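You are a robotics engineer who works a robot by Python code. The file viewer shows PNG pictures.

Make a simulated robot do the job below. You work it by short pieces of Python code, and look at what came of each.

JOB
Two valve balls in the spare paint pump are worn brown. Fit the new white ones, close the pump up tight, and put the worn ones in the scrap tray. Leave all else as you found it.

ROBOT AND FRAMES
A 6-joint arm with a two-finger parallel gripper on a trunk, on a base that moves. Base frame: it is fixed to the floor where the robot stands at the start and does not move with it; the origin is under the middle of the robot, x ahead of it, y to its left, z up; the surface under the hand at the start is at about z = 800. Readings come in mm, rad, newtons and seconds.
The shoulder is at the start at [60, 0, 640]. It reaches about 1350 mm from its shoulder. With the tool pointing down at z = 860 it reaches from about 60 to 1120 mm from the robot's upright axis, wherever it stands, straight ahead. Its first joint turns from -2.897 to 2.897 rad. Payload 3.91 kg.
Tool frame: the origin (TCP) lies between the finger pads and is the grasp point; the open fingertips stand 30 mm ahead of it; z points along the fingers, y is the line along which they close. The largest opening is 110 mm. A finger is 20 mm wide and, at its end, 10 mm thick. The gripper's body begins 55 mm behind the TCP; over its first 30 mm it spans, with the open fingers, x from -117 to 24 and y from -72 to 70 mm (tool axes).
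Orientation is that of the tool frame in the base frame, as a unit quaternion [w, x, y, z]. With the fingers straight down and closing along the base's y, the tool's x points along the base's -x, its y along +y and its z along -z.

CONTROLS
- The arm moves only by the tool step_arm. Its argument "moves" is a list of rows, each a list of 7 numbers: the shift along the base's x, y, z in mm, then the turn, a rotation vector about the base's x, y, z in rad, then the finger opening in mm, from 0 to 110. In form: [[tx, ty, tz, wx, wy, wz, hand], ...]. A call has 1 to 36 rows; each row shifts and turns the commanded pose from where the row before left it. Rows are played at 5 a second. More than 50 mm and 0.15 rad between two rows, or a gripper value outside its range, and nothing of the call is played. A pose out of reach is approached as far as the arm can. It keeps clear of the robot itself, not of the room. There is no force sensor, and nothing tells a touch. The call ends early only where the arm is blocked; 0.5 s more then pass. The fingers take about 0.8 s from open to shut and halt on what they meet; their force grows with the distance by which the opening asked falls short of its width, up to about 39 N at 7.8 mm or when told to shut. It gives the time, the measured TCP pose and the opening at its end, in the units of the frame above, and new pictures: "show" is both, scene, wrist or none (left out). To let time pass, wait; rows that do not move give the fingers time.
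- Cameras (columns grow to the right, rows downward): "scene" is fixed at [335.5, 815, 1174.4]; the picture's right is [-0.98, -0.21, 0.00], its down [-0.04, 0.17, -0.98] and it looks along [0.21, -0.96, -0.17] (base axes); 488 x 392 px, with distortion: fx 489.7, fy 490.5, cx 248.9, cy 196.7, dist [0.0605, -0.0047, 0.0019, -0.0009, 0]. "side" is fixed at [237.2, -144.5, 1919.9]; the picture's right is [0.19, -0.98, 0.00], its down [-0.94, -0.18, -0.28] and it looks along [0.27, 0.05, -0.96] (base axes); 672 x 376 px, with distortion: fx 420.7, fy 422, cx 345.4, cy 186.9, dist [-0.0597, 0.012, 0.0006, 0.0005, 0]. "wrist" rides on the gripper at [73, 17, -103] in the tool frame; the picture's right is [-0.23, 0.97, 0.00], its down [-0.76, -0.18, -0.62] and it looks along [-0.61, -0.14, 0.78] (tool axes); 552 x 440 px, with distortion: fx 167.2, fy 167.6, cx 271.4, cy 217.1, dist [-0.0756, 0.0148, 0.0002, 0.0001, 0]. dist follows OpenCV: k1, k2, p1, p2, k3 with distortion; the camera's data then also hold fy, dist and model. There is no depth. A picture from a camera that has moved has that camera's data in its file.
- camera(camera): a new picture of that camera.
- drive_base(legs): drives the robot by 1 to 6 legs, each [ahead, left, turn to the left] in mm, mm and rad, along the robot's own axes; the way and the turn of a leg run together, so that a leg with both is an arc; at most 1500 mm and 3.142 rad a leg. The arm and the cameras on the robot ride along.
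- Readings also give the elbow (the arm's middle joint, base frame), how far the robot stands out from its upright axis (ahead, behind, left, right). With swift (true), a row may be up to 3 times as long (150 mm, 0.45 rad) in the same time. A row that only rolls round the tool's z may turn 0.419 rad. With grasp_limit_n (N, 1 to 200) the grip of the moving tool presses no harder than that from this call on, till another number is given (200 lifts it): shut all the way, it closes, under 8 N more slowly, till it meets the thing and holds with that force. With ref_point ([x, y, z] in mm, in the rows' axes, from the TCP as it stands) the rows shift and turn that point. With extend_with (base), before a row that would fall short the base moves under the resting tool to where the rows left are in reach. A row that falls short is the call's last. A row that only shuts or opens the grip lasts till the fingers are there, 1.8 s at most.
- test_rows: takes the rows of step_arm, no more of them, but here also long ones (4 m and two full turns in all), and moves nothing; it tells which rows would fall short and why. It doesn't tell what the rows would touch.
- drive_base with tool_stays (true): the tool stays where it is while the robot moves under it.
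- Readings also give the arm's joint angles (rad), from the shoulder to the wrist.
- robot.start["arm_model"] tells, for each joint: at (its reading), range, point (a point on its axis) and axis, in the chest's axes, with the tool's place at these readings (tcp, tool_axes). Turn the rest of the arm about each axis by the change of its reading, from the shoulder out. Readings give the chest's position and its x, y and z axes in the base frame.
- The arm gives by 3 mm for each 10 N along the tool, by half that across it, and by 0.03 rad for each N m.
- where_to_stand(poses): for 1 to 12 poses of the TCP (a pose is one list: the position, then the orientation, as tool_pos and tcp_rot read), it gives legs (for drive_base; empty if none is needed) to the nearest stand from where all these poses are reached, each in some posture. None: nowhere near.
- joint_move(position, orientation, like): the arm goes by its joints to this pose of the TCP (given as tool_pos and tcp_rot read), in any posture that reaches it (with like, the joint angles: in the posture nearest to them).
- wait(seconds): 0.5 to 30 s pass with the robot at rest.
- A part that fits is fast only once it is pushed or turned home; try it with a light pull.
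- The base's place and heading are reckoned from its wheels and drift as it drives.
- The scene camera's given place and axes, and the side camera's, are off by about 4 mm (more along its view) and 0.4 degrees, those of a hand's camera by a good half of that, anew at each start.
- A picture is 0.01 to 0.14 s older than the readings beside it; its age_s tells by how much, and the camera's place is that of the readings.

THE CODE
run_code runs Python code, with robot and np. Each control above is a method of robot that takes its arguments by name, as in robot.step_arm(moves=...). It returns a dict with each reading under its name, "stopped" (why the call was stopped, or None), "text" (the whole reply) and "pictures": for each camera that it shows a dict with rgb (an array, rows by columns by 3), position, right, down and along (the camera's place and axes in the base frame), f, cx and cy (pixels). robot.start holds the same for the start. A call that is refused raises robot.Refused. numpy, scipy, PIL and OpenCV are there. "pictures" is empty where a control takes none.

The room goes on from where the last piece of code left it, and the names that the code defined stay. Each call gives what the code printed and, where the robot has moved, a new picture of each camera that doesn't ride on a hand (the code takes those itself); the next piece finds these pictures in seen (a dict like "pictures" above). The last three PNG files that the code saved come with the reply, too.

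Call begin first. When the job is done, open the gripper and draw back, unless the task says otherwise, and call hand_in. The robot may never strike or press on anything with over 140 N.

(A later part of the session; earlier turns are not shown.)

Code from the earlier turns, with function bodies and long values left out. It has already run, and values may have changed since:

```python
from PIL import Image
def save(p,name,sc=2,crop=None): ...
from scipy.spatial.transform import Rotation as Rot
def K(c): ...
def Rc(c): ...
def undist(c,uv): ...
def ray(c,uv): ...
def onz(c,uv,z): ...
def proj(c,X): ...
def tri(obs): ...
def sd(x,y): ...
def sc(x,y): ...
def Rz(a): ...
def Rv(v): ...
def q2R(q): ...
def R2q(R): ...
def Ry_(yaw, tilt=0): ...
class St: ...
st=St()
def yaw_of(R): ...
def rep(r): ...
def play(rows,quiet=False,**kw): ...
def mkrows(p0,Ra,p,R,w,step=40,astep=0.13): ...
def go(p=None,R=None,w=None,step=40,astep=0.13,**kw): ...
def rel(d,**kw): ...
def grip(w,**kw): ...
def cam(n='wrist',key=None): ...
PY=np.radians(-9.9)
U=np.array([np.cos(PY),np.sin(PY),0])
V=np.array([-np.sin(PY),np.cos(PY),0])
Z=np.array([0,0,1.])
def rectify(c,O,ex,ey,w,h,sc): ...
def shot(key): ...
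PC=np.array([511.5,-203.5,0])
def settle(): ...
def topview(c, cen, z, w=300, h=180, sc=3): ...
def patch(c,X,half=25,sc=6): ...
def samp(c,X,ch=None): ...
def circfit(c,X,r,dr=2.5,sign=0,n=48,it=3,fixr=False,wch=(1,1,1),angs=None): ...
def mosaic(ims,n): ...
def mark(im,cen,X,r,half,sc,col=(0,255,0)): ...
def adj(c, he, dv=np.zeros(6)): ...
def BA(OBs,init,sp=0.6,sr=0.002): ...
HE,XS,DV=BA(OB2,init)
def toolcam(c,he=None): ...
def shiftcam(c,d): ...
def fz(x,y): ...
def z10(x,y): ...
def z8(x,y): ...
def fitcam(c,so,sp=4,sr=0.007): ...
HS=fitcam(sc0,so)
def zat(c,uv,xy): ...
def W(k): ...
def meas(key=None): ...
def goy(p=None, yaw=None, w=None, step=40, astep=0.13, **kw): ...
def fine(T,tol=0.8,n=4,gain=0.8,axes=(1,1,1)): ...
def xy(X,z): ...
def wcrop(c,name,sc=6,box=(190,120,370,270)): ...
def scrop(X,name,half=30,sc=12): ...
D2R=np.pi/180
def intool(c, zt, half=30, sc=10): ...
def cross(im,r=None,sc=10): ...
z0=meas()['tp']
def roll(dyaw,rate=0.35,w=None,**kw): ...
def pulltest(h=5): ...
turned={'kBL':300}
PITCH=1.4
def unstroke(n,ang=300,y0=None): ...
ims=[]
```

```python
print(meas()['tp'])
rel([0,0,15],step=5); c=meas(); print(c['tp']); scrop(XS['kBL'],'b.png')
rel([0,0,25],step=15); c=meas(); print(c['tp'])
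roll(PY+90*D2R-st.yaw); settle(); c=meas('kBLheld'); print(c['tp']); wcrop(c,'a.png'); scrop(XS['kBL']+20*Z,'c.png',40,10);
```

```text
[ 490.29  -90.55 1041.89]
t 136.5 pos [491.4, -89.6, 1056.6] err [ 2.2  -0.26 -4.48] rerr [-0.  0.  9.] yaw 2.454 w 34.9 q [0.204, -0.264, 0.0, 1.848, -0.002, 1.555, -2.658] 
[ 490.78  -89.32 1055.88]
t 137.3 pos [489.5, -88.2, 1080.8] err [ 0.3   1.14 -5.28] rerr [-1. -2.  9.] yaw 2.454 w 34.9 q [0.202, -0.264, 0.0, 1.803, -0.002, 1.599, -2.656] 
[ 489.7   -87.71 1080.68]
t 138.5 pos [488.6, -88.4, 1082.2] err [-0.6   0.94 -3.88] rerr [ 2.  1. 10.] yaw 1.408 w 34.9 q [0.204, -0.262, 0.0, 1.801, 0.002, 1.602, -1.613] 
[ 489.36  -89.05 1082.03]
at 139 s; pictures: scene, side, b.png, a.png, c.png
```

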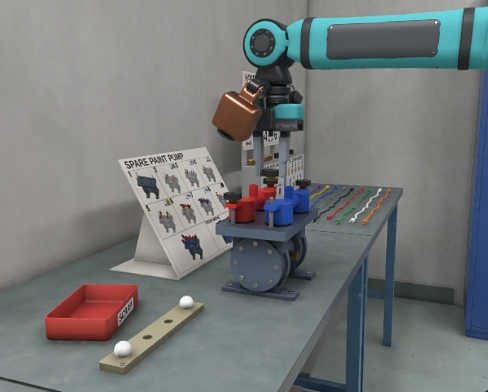

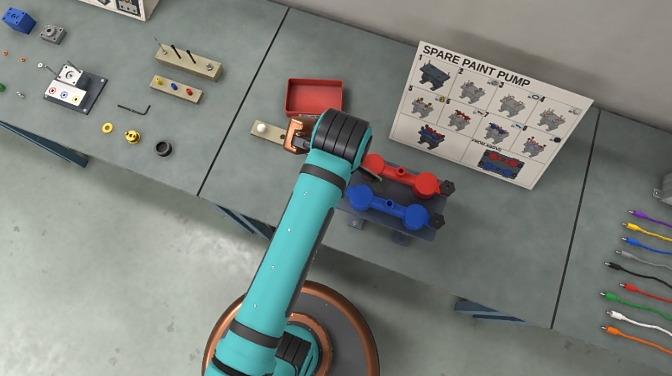

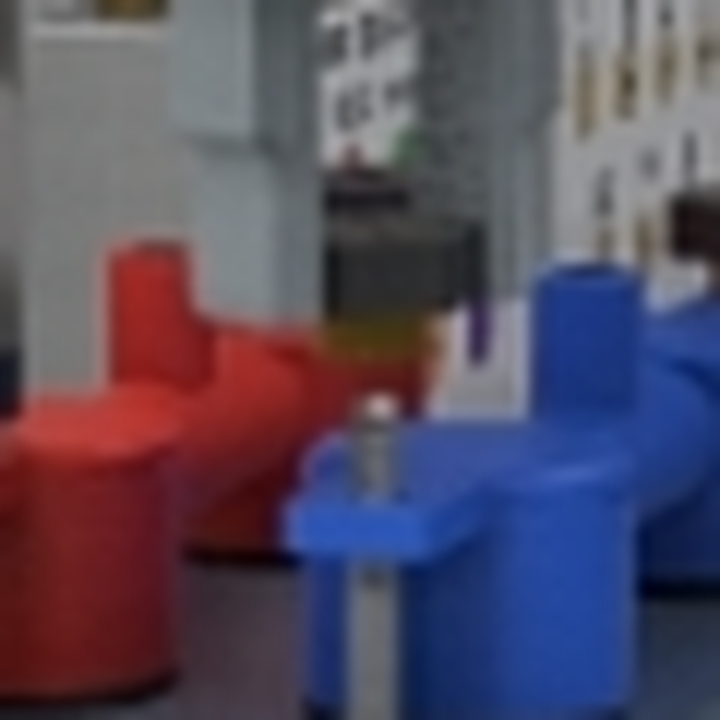

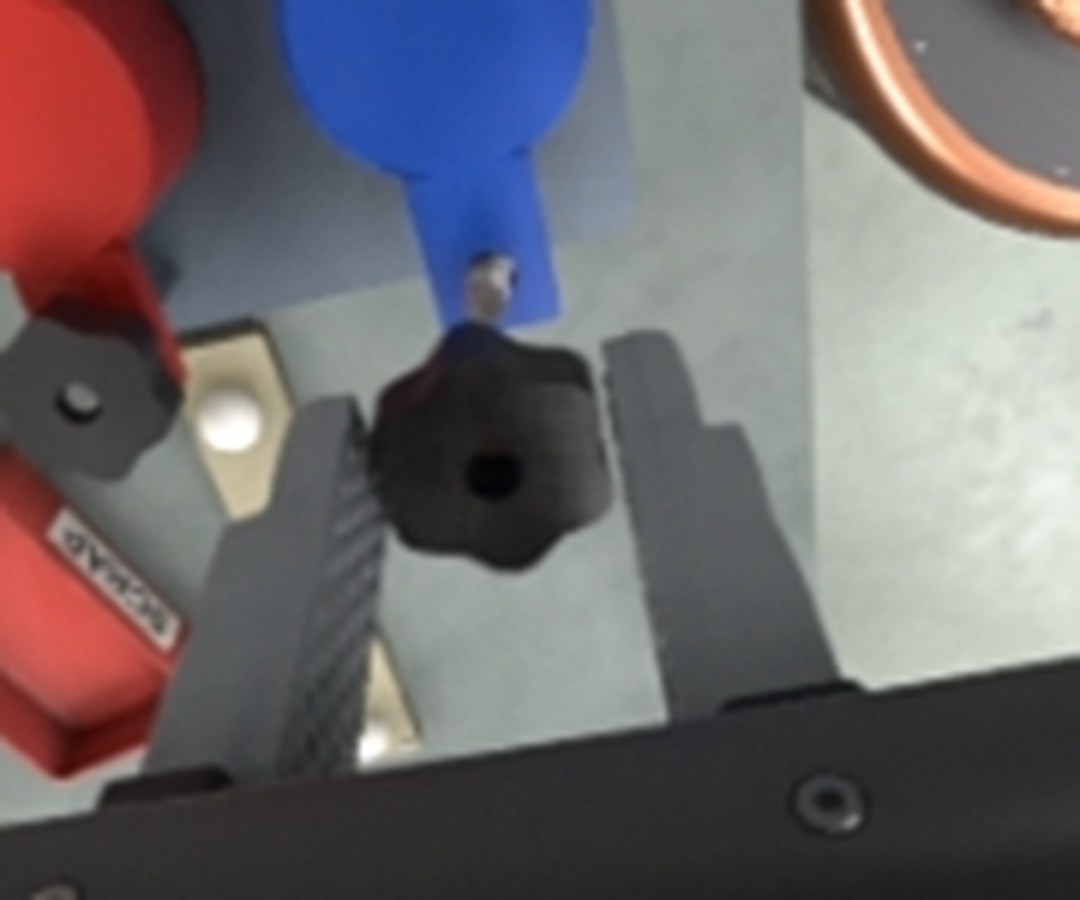

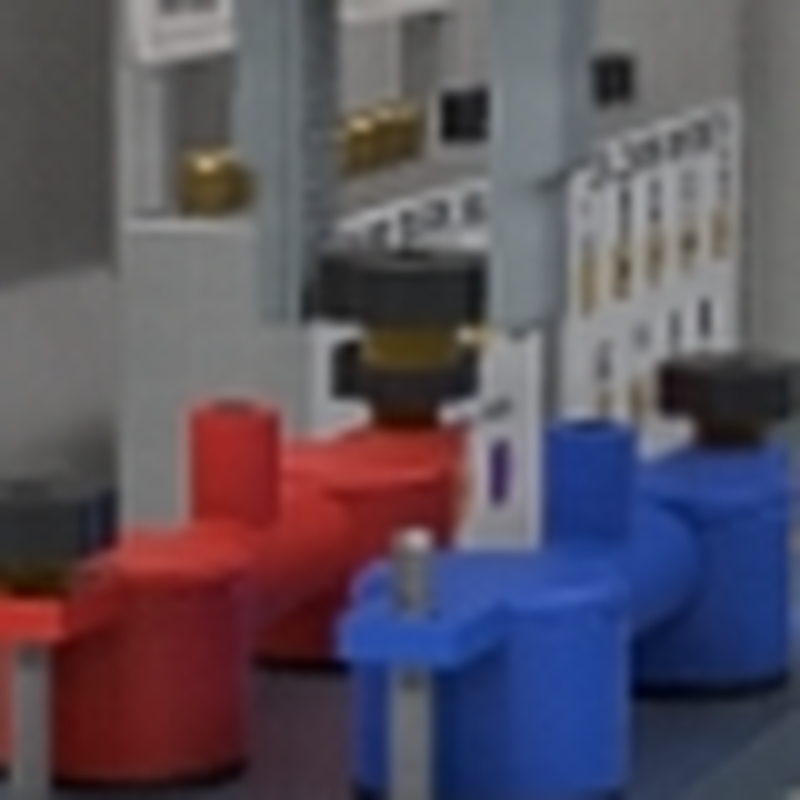

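```python
def uvz(u,v,z): return PC+u*U+v*V+z*Z
def sync(n=1):
    # after free motion: take the measured pose as the aim
    c=meas(); e=c['tp']-st.p; st.p=c['tp'].copy()
    a=Rot.from_matrix(c['tR']@Ry_(st.yaw).T).as_rotvec()
    if abs(a[2])>0.004: st.yaw+=a[2]; st.R=Rz(a[2])@st.R
    return e,a
print(sync())
def toolz_scene(c,uv): pass
PARK={'kBL':uvz(-70,240,0),'kBR':uvz(-70,305,0),'kRL':uvz(-70,370,0),'kRR':uvz(-70,435,0)}
goy(xy(PARK['kBL'],1085),PY)
goy(xy(PARK['kBL'],860)); c=fine(xy(PARK['kBL'],860)); scrop(xy(PARK['kBL'],825),'a.png',40,10); save(c,'b.png',2)
```

```text
(array([ 0.16,  0.29, -4.04]), array([0.  , 0.  , 0.01]))
t 142.0 pos [484.5, 43.7, 1085.2] err [ 0.69 -1.26  0.2 ] rerr [ 2.  2. -1.] yaw -0.174 w 34.9 q [-0.103, -0.281, 0.0, 1.81, 0.002, 1.611, 0.278] 
t 143.7 pos [485.2, 44.5, 859.3] err [ 1.39 -0.46 -0.7 ] rerr [4. 2. 1.] yaw -0.172 w 34.9 q [-0.103, -0.246, 0.0, 2.199, 0.003, 1.187, 0.276] 
fine 2 err [-0.68 -0.13  0.66] cmd-T [-2.18  0.42  0.14] rot [3. 1. 0.]
at 145 s; pictures: scene, side, a.png, b.png
```

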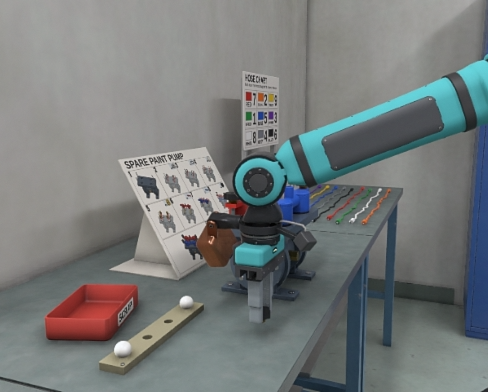

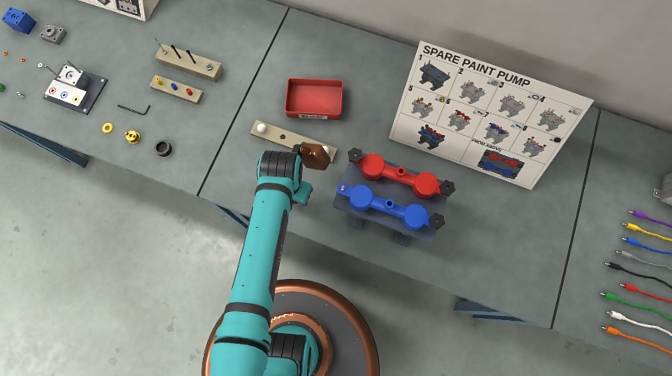

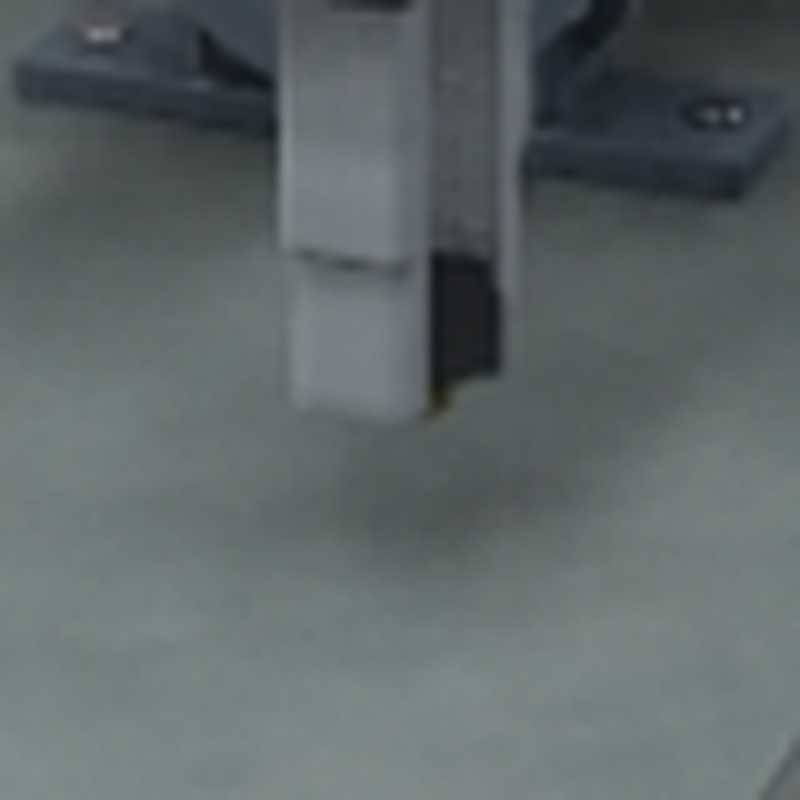

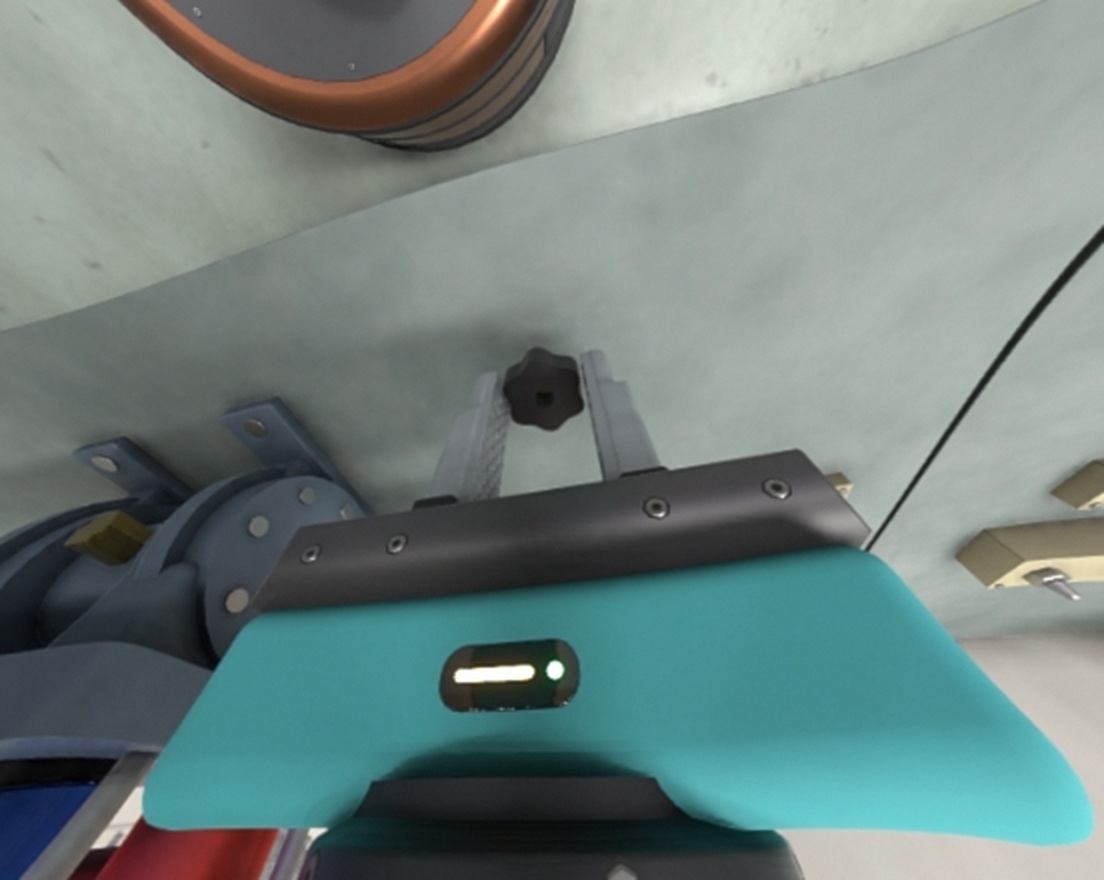

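```python
def touchdown(zfast,zmin,step=1.5,lag=2.0,verbose=True):
    goy(xy(st.p,zfast),step=10,quiet=True); settle(); c=meas(); off=c['tp'][2]-st.p[2]; log=[]
    while st.p[2]>zmin:
        rel([0,0,-step],quiet=True); play([[0,0,0,0,0,0,st.w]],quiet=True); c=meas(); l=c['tp'][2]-st.p[2]-off; log.append((round(st.p[2],1),round(c['tp'][2],1)))
        if l>lag: break
    if verbose: print('touch',[(float(a),float(b)) for a,b in log])
    return c
c=touchdown(844,833,lag=2.2); scrop(xy(PARK['kBL'],815),'a.png',30,10);
```

```text
touch [(842.5, 842.0), (841.0, 839.6), (839.5, 839.0), (838.0, 837.8), (836.5, 837.3), (835.0, 837.3)]
at 151 s; pictures: scene, side, a.png
```

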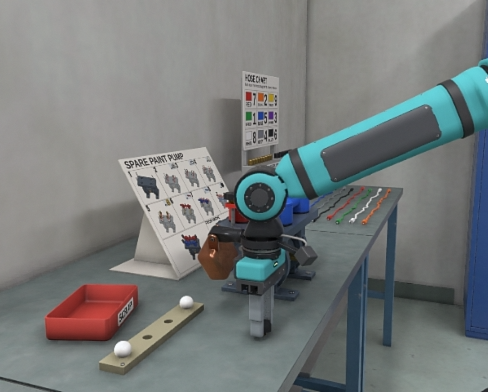

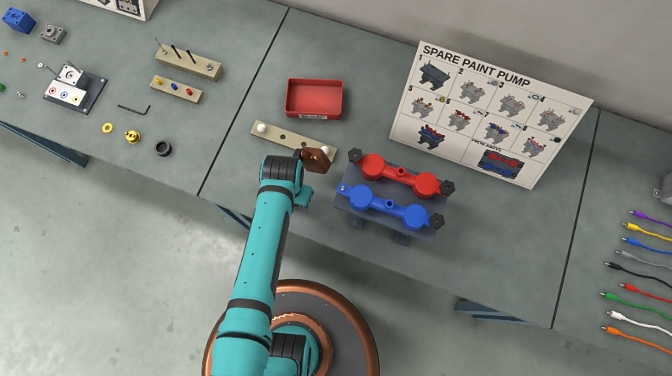

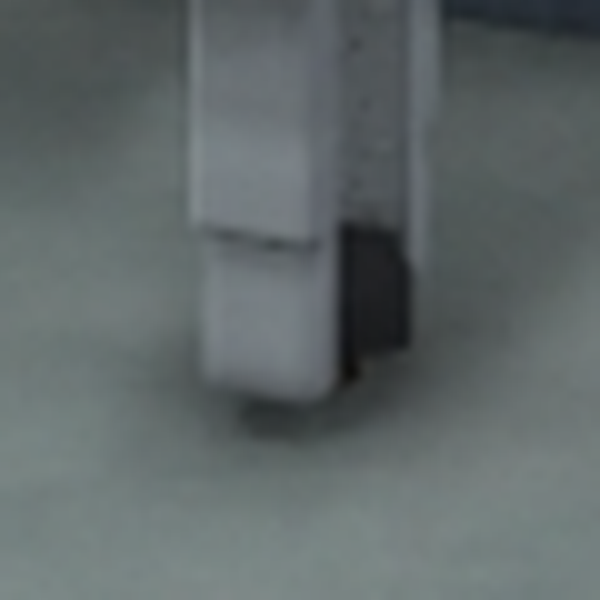

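```python
def release(w,z_up,unload=2.0):
    rel([0,0,unload],quiet=True); c=meas(); 
    w0=st.last['width']
    play([[0,0,0,0,0,0,min(w,w0+4)]]*2,quiet=True); grip(w,quiet=True); settle()
    rel([0,0,25],step=10,quiet=True); 
    goy(xy(st.p,z_up),quiet=True); settle(); return c
PUT={}
PUT['kBL']=release(50,900); c=meas('park_kBL'); wcrop(c,'a.png',5,(170,60,370,240)); print(PUT['kBL']['tp'])
goy(xy(st.p,1085)); print(sync())
goy(xy(XS['kBR'],1080),PY-180*D2R)
c=fine(xy(XS['kBR'],1080),tol=1)
goy(xy(st.p,1031.5),step=15); c=fine(xy(XS['kBR'],1031.5)); save(cross(intool(c,14.3),18),'b.png',1); scrop(XS['kBR'],'c.png');
```

```text
[482.66  44.89 837.18]
t 157.4 pos [485.2, 43.9, 1083.1] err [ 3.58 -1.48 -1.9 ] rerr [ 3. -6.  1.] yaw -0.172 w 49.8 q [-0.105, -0.284, 0.0, 1.817, 0.003, 1.599, 0.278] 
(array([ 3.14, -1.05, -2.72]), array([ 0.  , -0.01,  0.  ]))
t 163.6 pos [448.6, -306.6, 1084.2] err [-3.39 -0.73  4.2 ] rerr [ 2.  2. -3.] yaw 2.965 w 49.8 q [0.668, -0.166, 0.0, 1.716, 0.002, 1.593, 2.651] 
fine 4 err [-0.82  1.16 -1.4 ] cmd-T [ 2.55 -0.27 -3.24] rot [ 3.  4. -3.]
t 167.3 pos [452.5, -305.4, 1034.1] err [-2.04  0.74  2.6 ] rerr [ 2.  4. -3.] yaw 2.965 w 49.8 q [0.665, -0.168, 0.0, 1.808, 0.002, 1.504, 2.655] 
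fine 3 err [-0.15  0.03 -0.51] cmd-T [ 1.83 -1.12 -2.14] rot [ 3.  3. -3.]
at 169 s; pictures: scene, side, a.png, b.png, c.png
```

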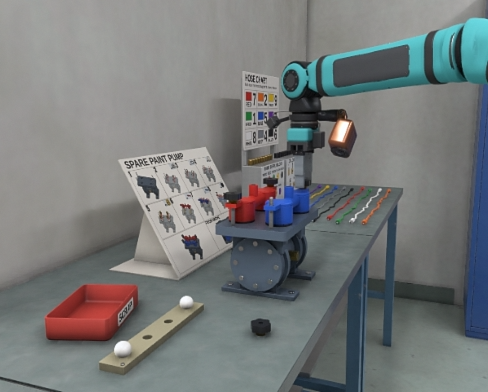

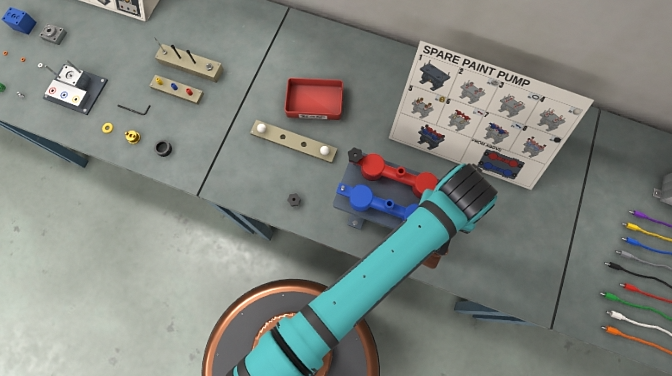

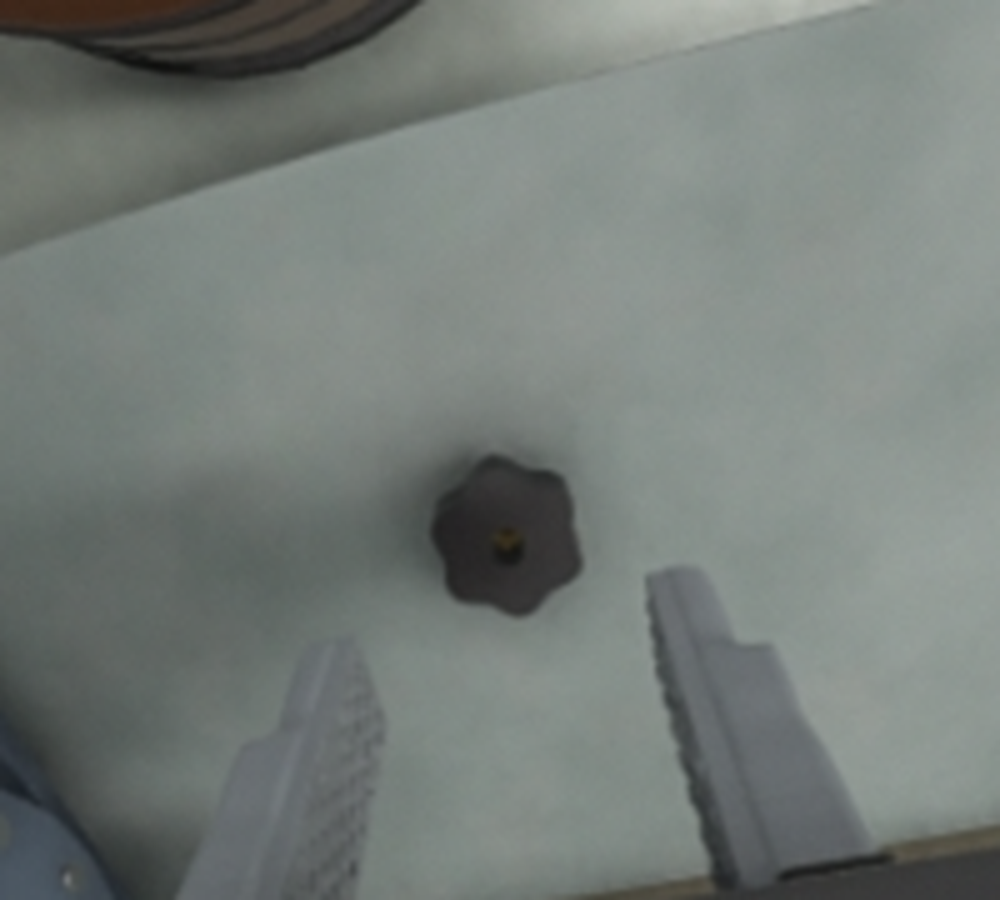

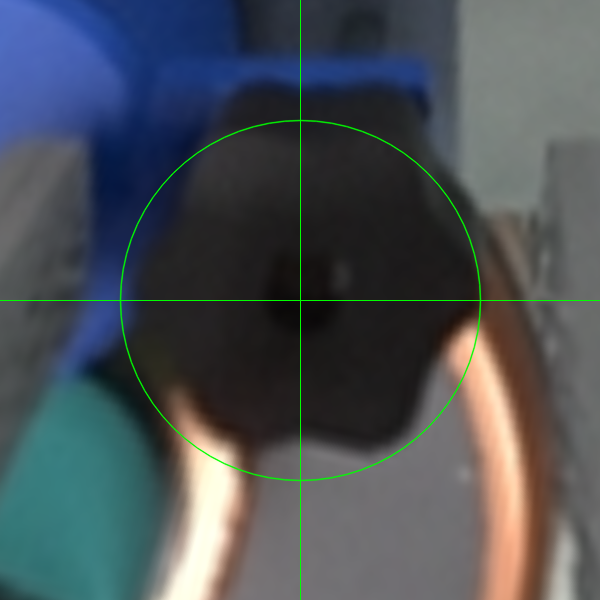

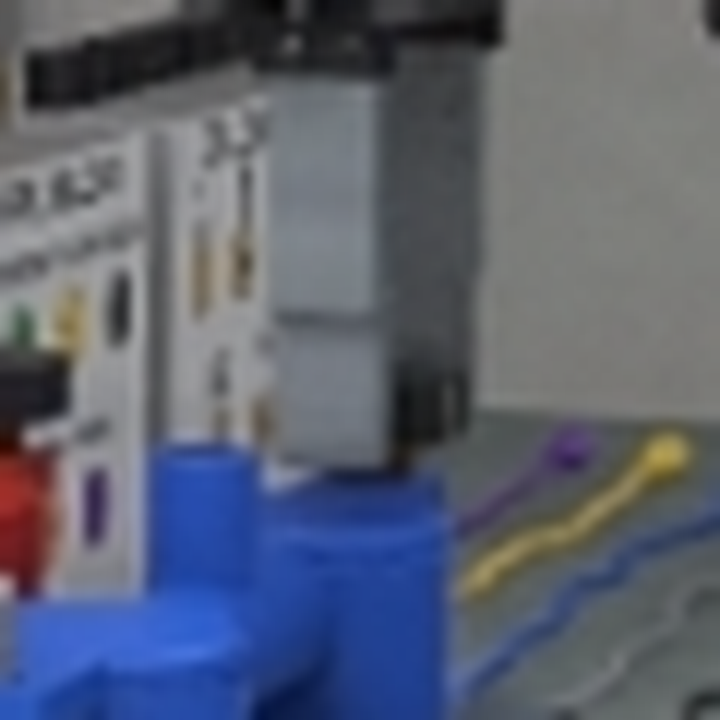

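```python
PITCH=1.3
def unstroke(n,y0,ang=300,test=True):
    if st.w<40: grip(48,quiet=True)
    if abs(y0-st.yaw)>1e-3: roll(y0-st.yaw,quiet=True)
    settle()
    T=xy(XS[n],1031.5+PITCH*turned.get(n,0)/360)
    c=fine(T,tol=0.9,n=3); zs=c['tp'][2]
    grip(0,quiet=True); 
    roll(30*D2R,rate=0.08 if not turned.get(n) else 0.2,quiet=True); roll((ang/2-30)*D2R,rate=0.25,quiet=True); rel([0,0,PITCH*ang/360],quiet=True); roll(ang/2*D2R,rate=0.25,quiet=True); turned[n]=turned.get(n,0)+ang
    if not test:
        c=meas(); print(n,turned[n],'zs',round(zs,1),c['tp'],'w',st.last['width']); return False,c
    z0,dz=pulltest(); c=meas()
    print(n,turned[n],'zs',round(zs,1),'z',round(z0,1),'cmd',round(st.p[2]-5,1),'pull',round(dz,1),'w',st.last['width'],'t',st.last['t'])
    if dz<2.5: rel([0,0,-3],quiet=True); return False,c
    return True,c
def unscrew(n,y0):
    ims=[]
    for i in range(6):
        free,c=unstroke(n,y0,test=i>=4); ims.append(cross(intool(c,14.3,25,7),18,7))
        if free: break
    save(mosaic(ims,3),'a.png',1); return free
free=unscrew('kBR',PY-180*D2R); print(free); scrop(XS['kBR'],'b.png');
```

```text
fine 0 err [-0.16  0.02 -0.56] cmd-T [ 1.83 -1.12 -2.14] rot [ 3.  3. -3.]
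kBR 300 zs 1030.9 [ 451.81 -305.56 1033.18] w 34.9
fine 0 err [ 0.23 -0.5   0.14] cmd-T [ 1.83 -1.12 -2.14] rot [-2.  3. -3.]
kBR 600 zs 1032.7 [ 452.4  -306.89 1033.22] w 34.8
fine 0 err [-0.53 -0.43  0.07] cmd-T [ 1.83 -1.12 -2.14] rot [-5.  5. -4.]
kBR 900 zs 1033.7 [ 452.23 -305.37 1034.08] w 34.7
fine 3 err [ 0.64  0.46 -0.07] cmd-T [ 2.43 -1.17 -1.41] rot [-1.  2. -5.]
kBR 1200 zs 1034.7 [ 451.97 -306.34 1035.15] w 34.7
fine 1 err [ 0.65 -0.5   0.42] cmd-T [ 3.26 -1.87 -1.39] rot [-4.  5.  1.]
kBR 1500 zs 1036.3 z 1037.5 cmd 1035.5 pull 5.2 w 35.0 t 230.1
True
at 230 s; pictures: scene, side, a.png, b.png
```

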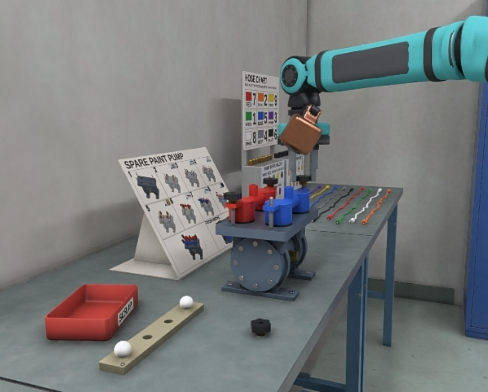

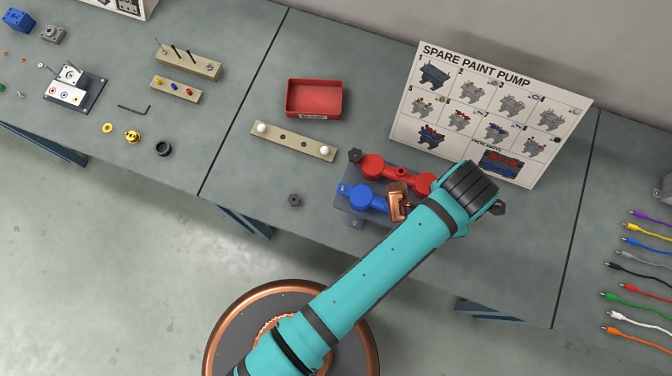

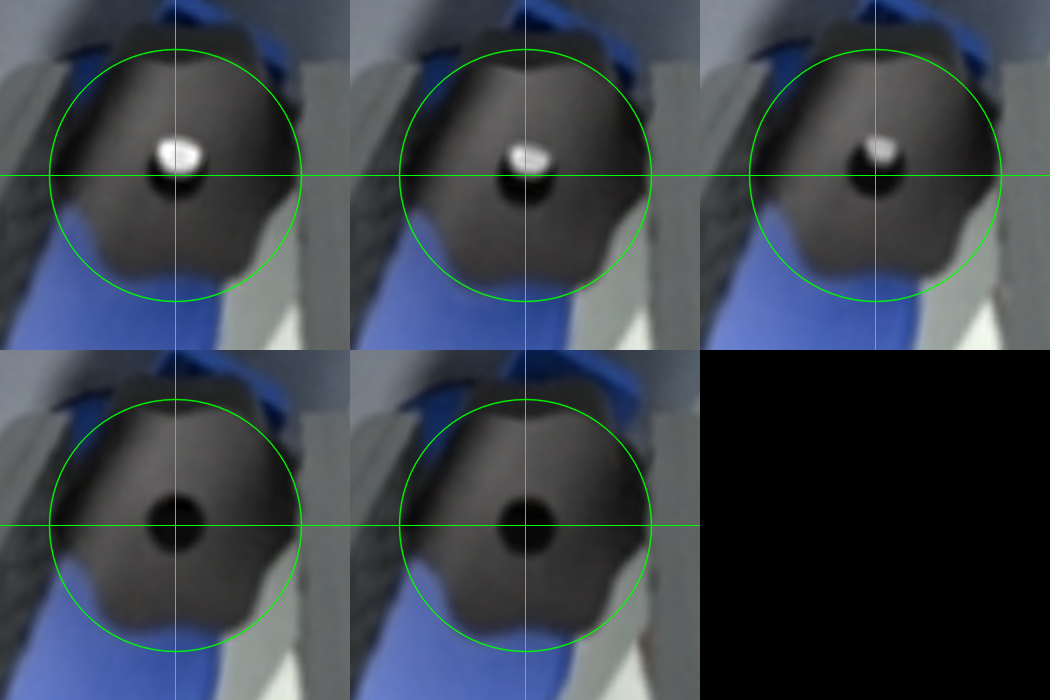

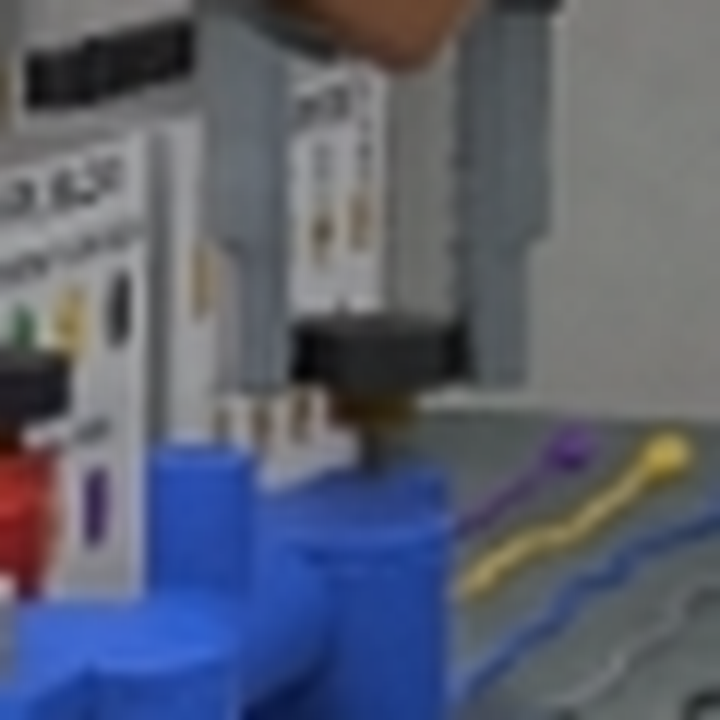

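```python
def park_knob(n):
    rel([0,0,15],step=5,quiet=True); rel([0,0,30],step=15,quiet=True); settle(); print(sync())
    goy(xy(PARK[n],1088),PY,quiet=True)
    goy(xy(PARK[n],860),quiet=True); c=fine(xy(PARK[n],860),tol=1.5,n=2); sync()
    c=touchdown(843,832,lag=2.2)
    PUT[n]=release(50,900); c=meas('park_'+n); print(PUT[n]['tp']); return c
c=park_knob('kBR'); wcrop(c,'a.png',5,(170,60,370,240))
goy(xy(st.p,1085),quiet=True)
goy(uvz(-20,0,1085),PY,60); settle(); c=meas('blue_free'); save(c,'b.png',2.5)
```

```text
(array([-1.52,  2.3 ,  0.65]), array([ 0.  ,  0.01, -0.  ]))
fine 0 err [ 0.37 -1.37 -0.87] cmd-T [-0. -0.  0.] rot [ 5. -2. -3.]
touch [(841.5, 843.9), (840.0, 842.5), (838.5, 841.8), (837.0, 840.1), (835.5, 837.5), (834.0, 836.8), (832.5, 836.8), (831.0, 836.8)]
[493.43 107.82 836.8 ]
t 254.3 pos [493.3, -200.7, 1087.0] err [ 1.5  -0.64  2.  ] rerr [10. -1. -1.] yaw -0.174 w 59.7 q [0.44, -0.195, 0.0, 1.733, 0.009, 1.606, -0.264]
at 255 s; pictures: scene, side, a.png, b.png
```

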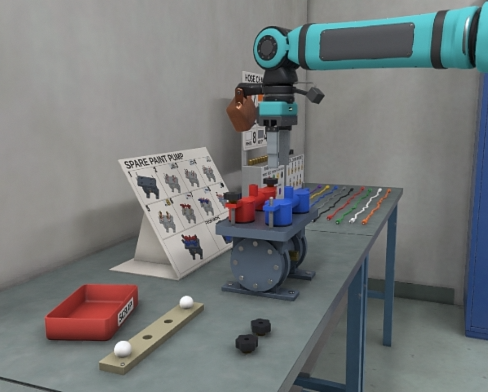

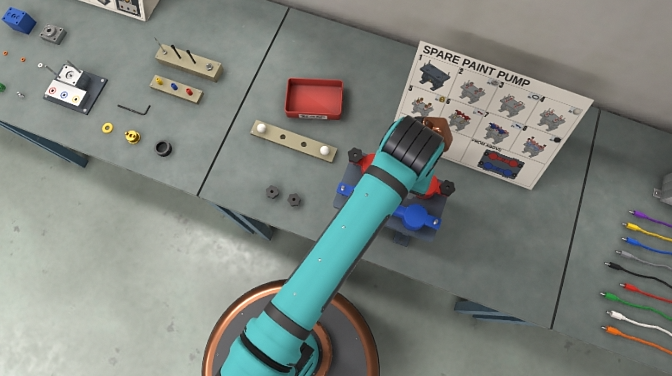

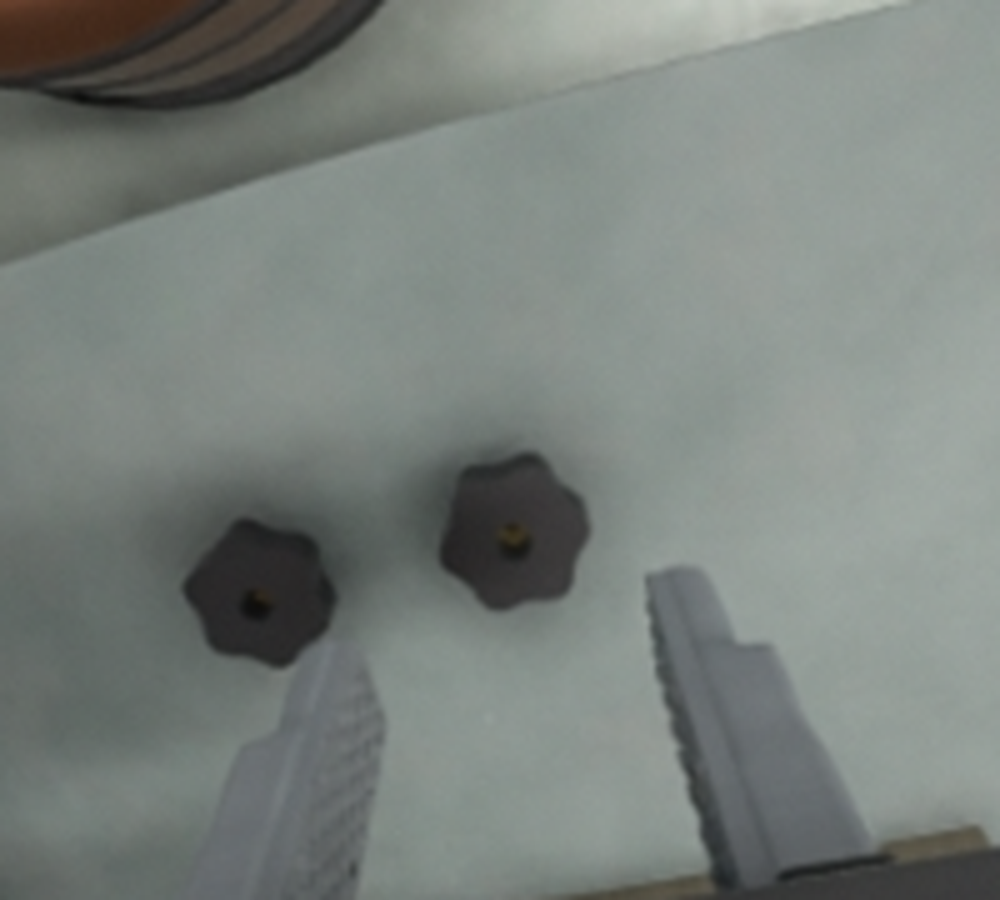

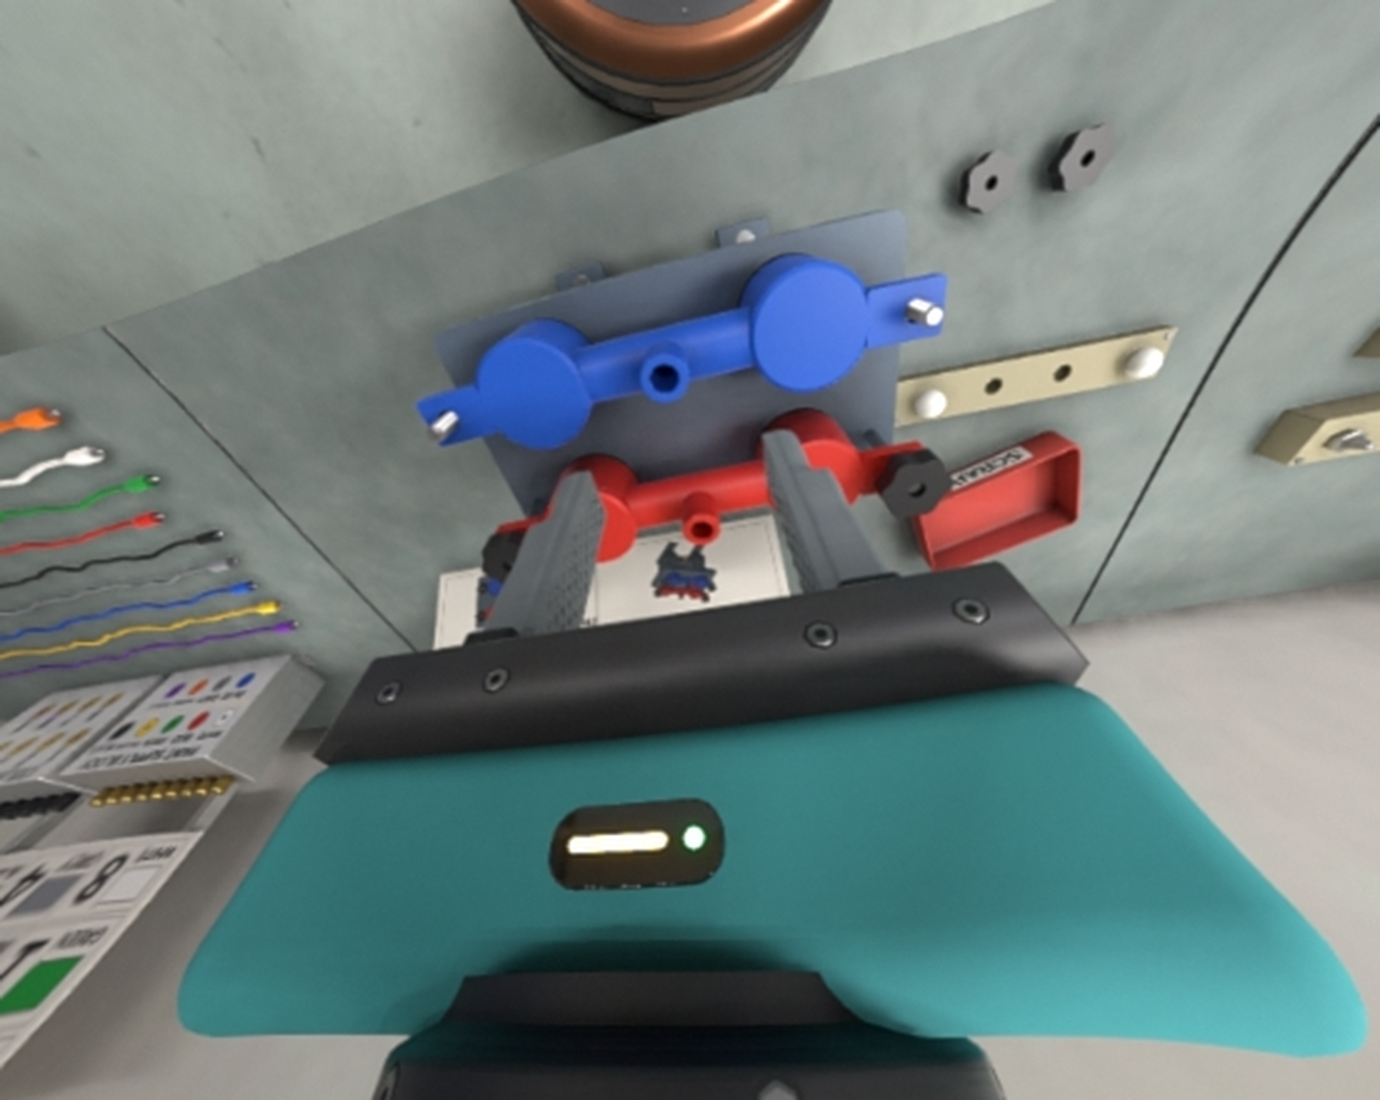

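```python
YM=PY-90*D2R
MB=(XS['kBL']+XS['kBR']+XS['cBL']+XS['cBR']+2*XS['pB'])/6; MR=(XS['kRL']+XS['kRR']+XS['cRL']+XS['cRR']+2*XS['pR'])/6
print(MB,MR)
goy(xy(MB,1065),YM,50); c=fine(xy(MB,1065),tol=1); sync(); c=meas('mb_above')
goy(xy(MB,1002),step=15); c=fine(xy(MB,1002)); c=meas('mb_open'); save(c,'a.png',2.5); scrop(xy(MB,990),'b.png',40,10);
```

```text
[ 470.79 -197.66 1010.4 ] [ 549.37 -211.61 1009.87]
t 257.9 pos [470.2, -198.8, 1066.8] err [-0.59 -1.14  1.8 ] rerr [-3.  0. -4.] yaw -1.748 w 49.9 q [0.452, -0.239, 0.0, 1.81, 0.0, 1.567, 1.297] 
fine 1 err [-0.32  0.34  0.68] cmd-T [ 0.45  0.61 -0.97] rot [-3.  1. -3.]
t 259.9 pos [471.2, -196.9, 1003.5] err [0.41 0.76 1.5 ] rerr [-1.  2. -3.] yaw -1.746 w 49.9 q [0.449, -0.239, 0.0, 1.925, 0.0, 1.452, 1.299] 
fine 4 err [-0.4   0.93 -0.17] cmd-T [ 0.09 -0.33 -0.76] rot [-3. -0. -3.]
at 262 s; pictures: scene, side, a.png, b.png
```

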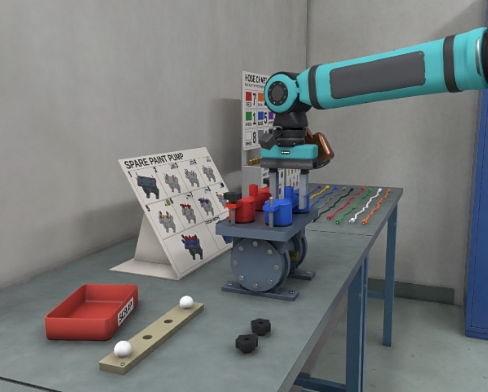

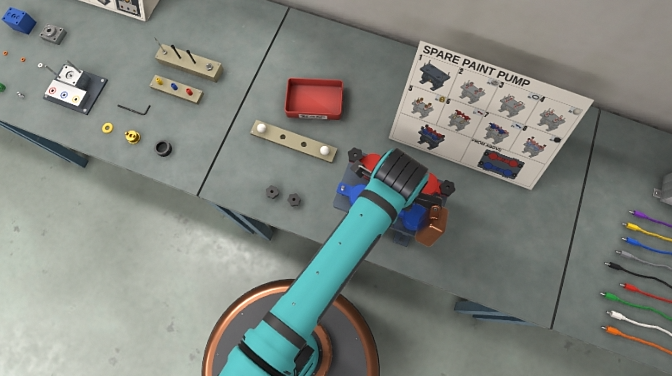

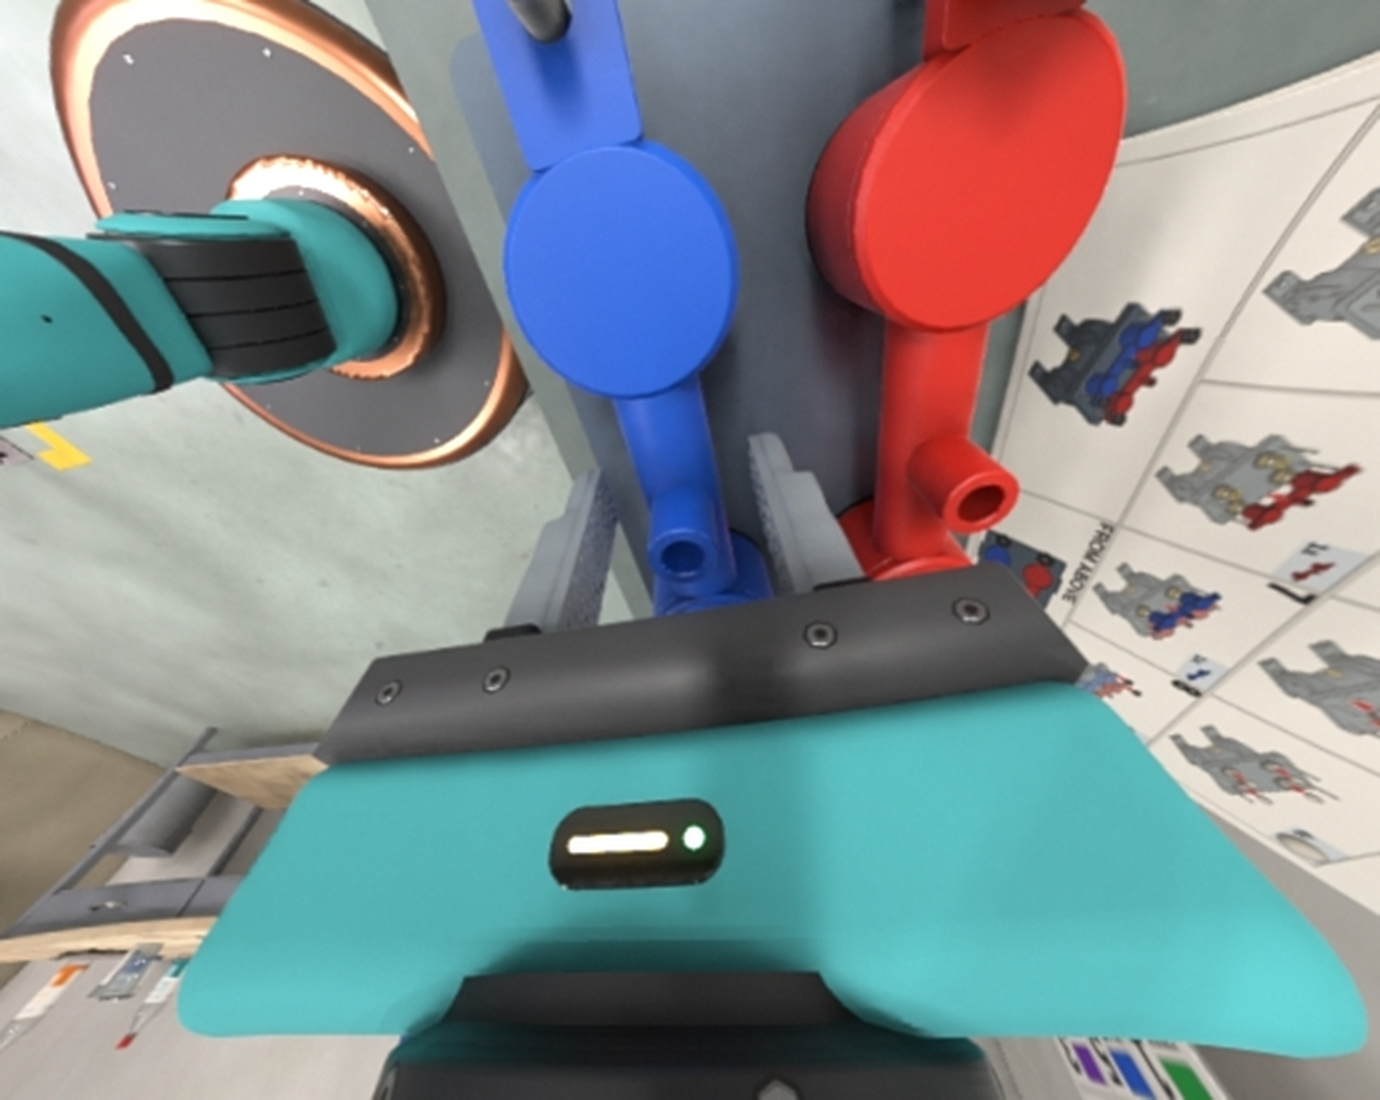

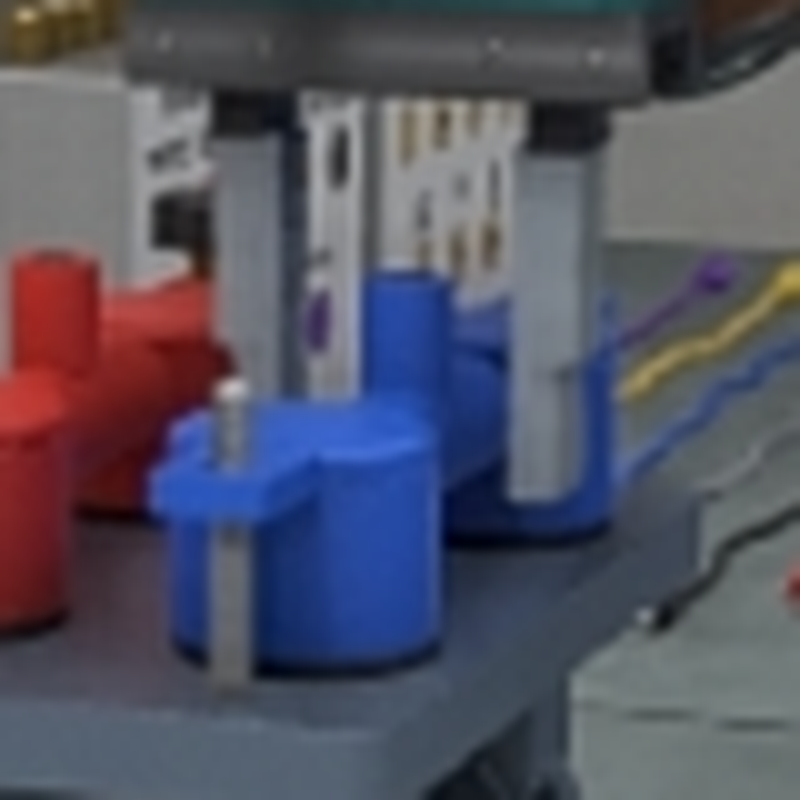

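```python
grip(0); settle(); c=meas('mb_0'); print(c['tp'])
ims=[]
def scimg(X,half=40,sc=6):
    s=adj(cam('scene'),HS); u,v=proj(s,X); u=int(u);v=int(v)
    return np.array(Image.fromarray(s['rgb']).crop((u-half,v-half,u+half,v+half)).resize((2*half*sc,)*2,Image.LANCZOS))
for i,h in enumerate([6,6,8,10,10,15]):
    rel([0,0,h],step=3,quiet=True); settle(); c=meas('mb_%d'%(i+1)); print(c['tp']-xy(MB,1002),np.round(Rot.from_matrix(c['tR']@Ry_(YM).T).as_rotvec()*1000),st.last['width']); ims.append(scimg(xy(MB,1000)))
    if st.p[2]-c['tp'][2]>5: print('lag'); break
save(mosaic(ims,3),'a.png',1); save(c,'b.png',2.5)
```

```text
t 262.7 pos [470.9, -198.0, 1002.7] err [ 0.03 -0.01  1.46] rerr [-1.  2. -1.] yaw -1.745 w 25.0 q [0.45, -0.239, 0.0, 1.925, 0.0, 1.454, 1.297] 
[ 469.7  -198.28 1002.6 ]
[-0.56 -0.4   5.52] [-0.  0. -1.] 25.0
[ 0.84 -0.4  11.17] [-1.  1. -2.] 25.0
[-0.71 -0.93 21.16] [-0.  2. -1.] 25.0
[ 1.27 -1.36 31.03] [-1.  2. -1.] 25.0
[ 0.18 -0.55 41.06] [-1.  1. -1.] 25.0
[-0.18 -1.21 56.26] [-1.  1. -2.] 25.0
at 273 s; pictures: scene, side, a.png, b.png
```

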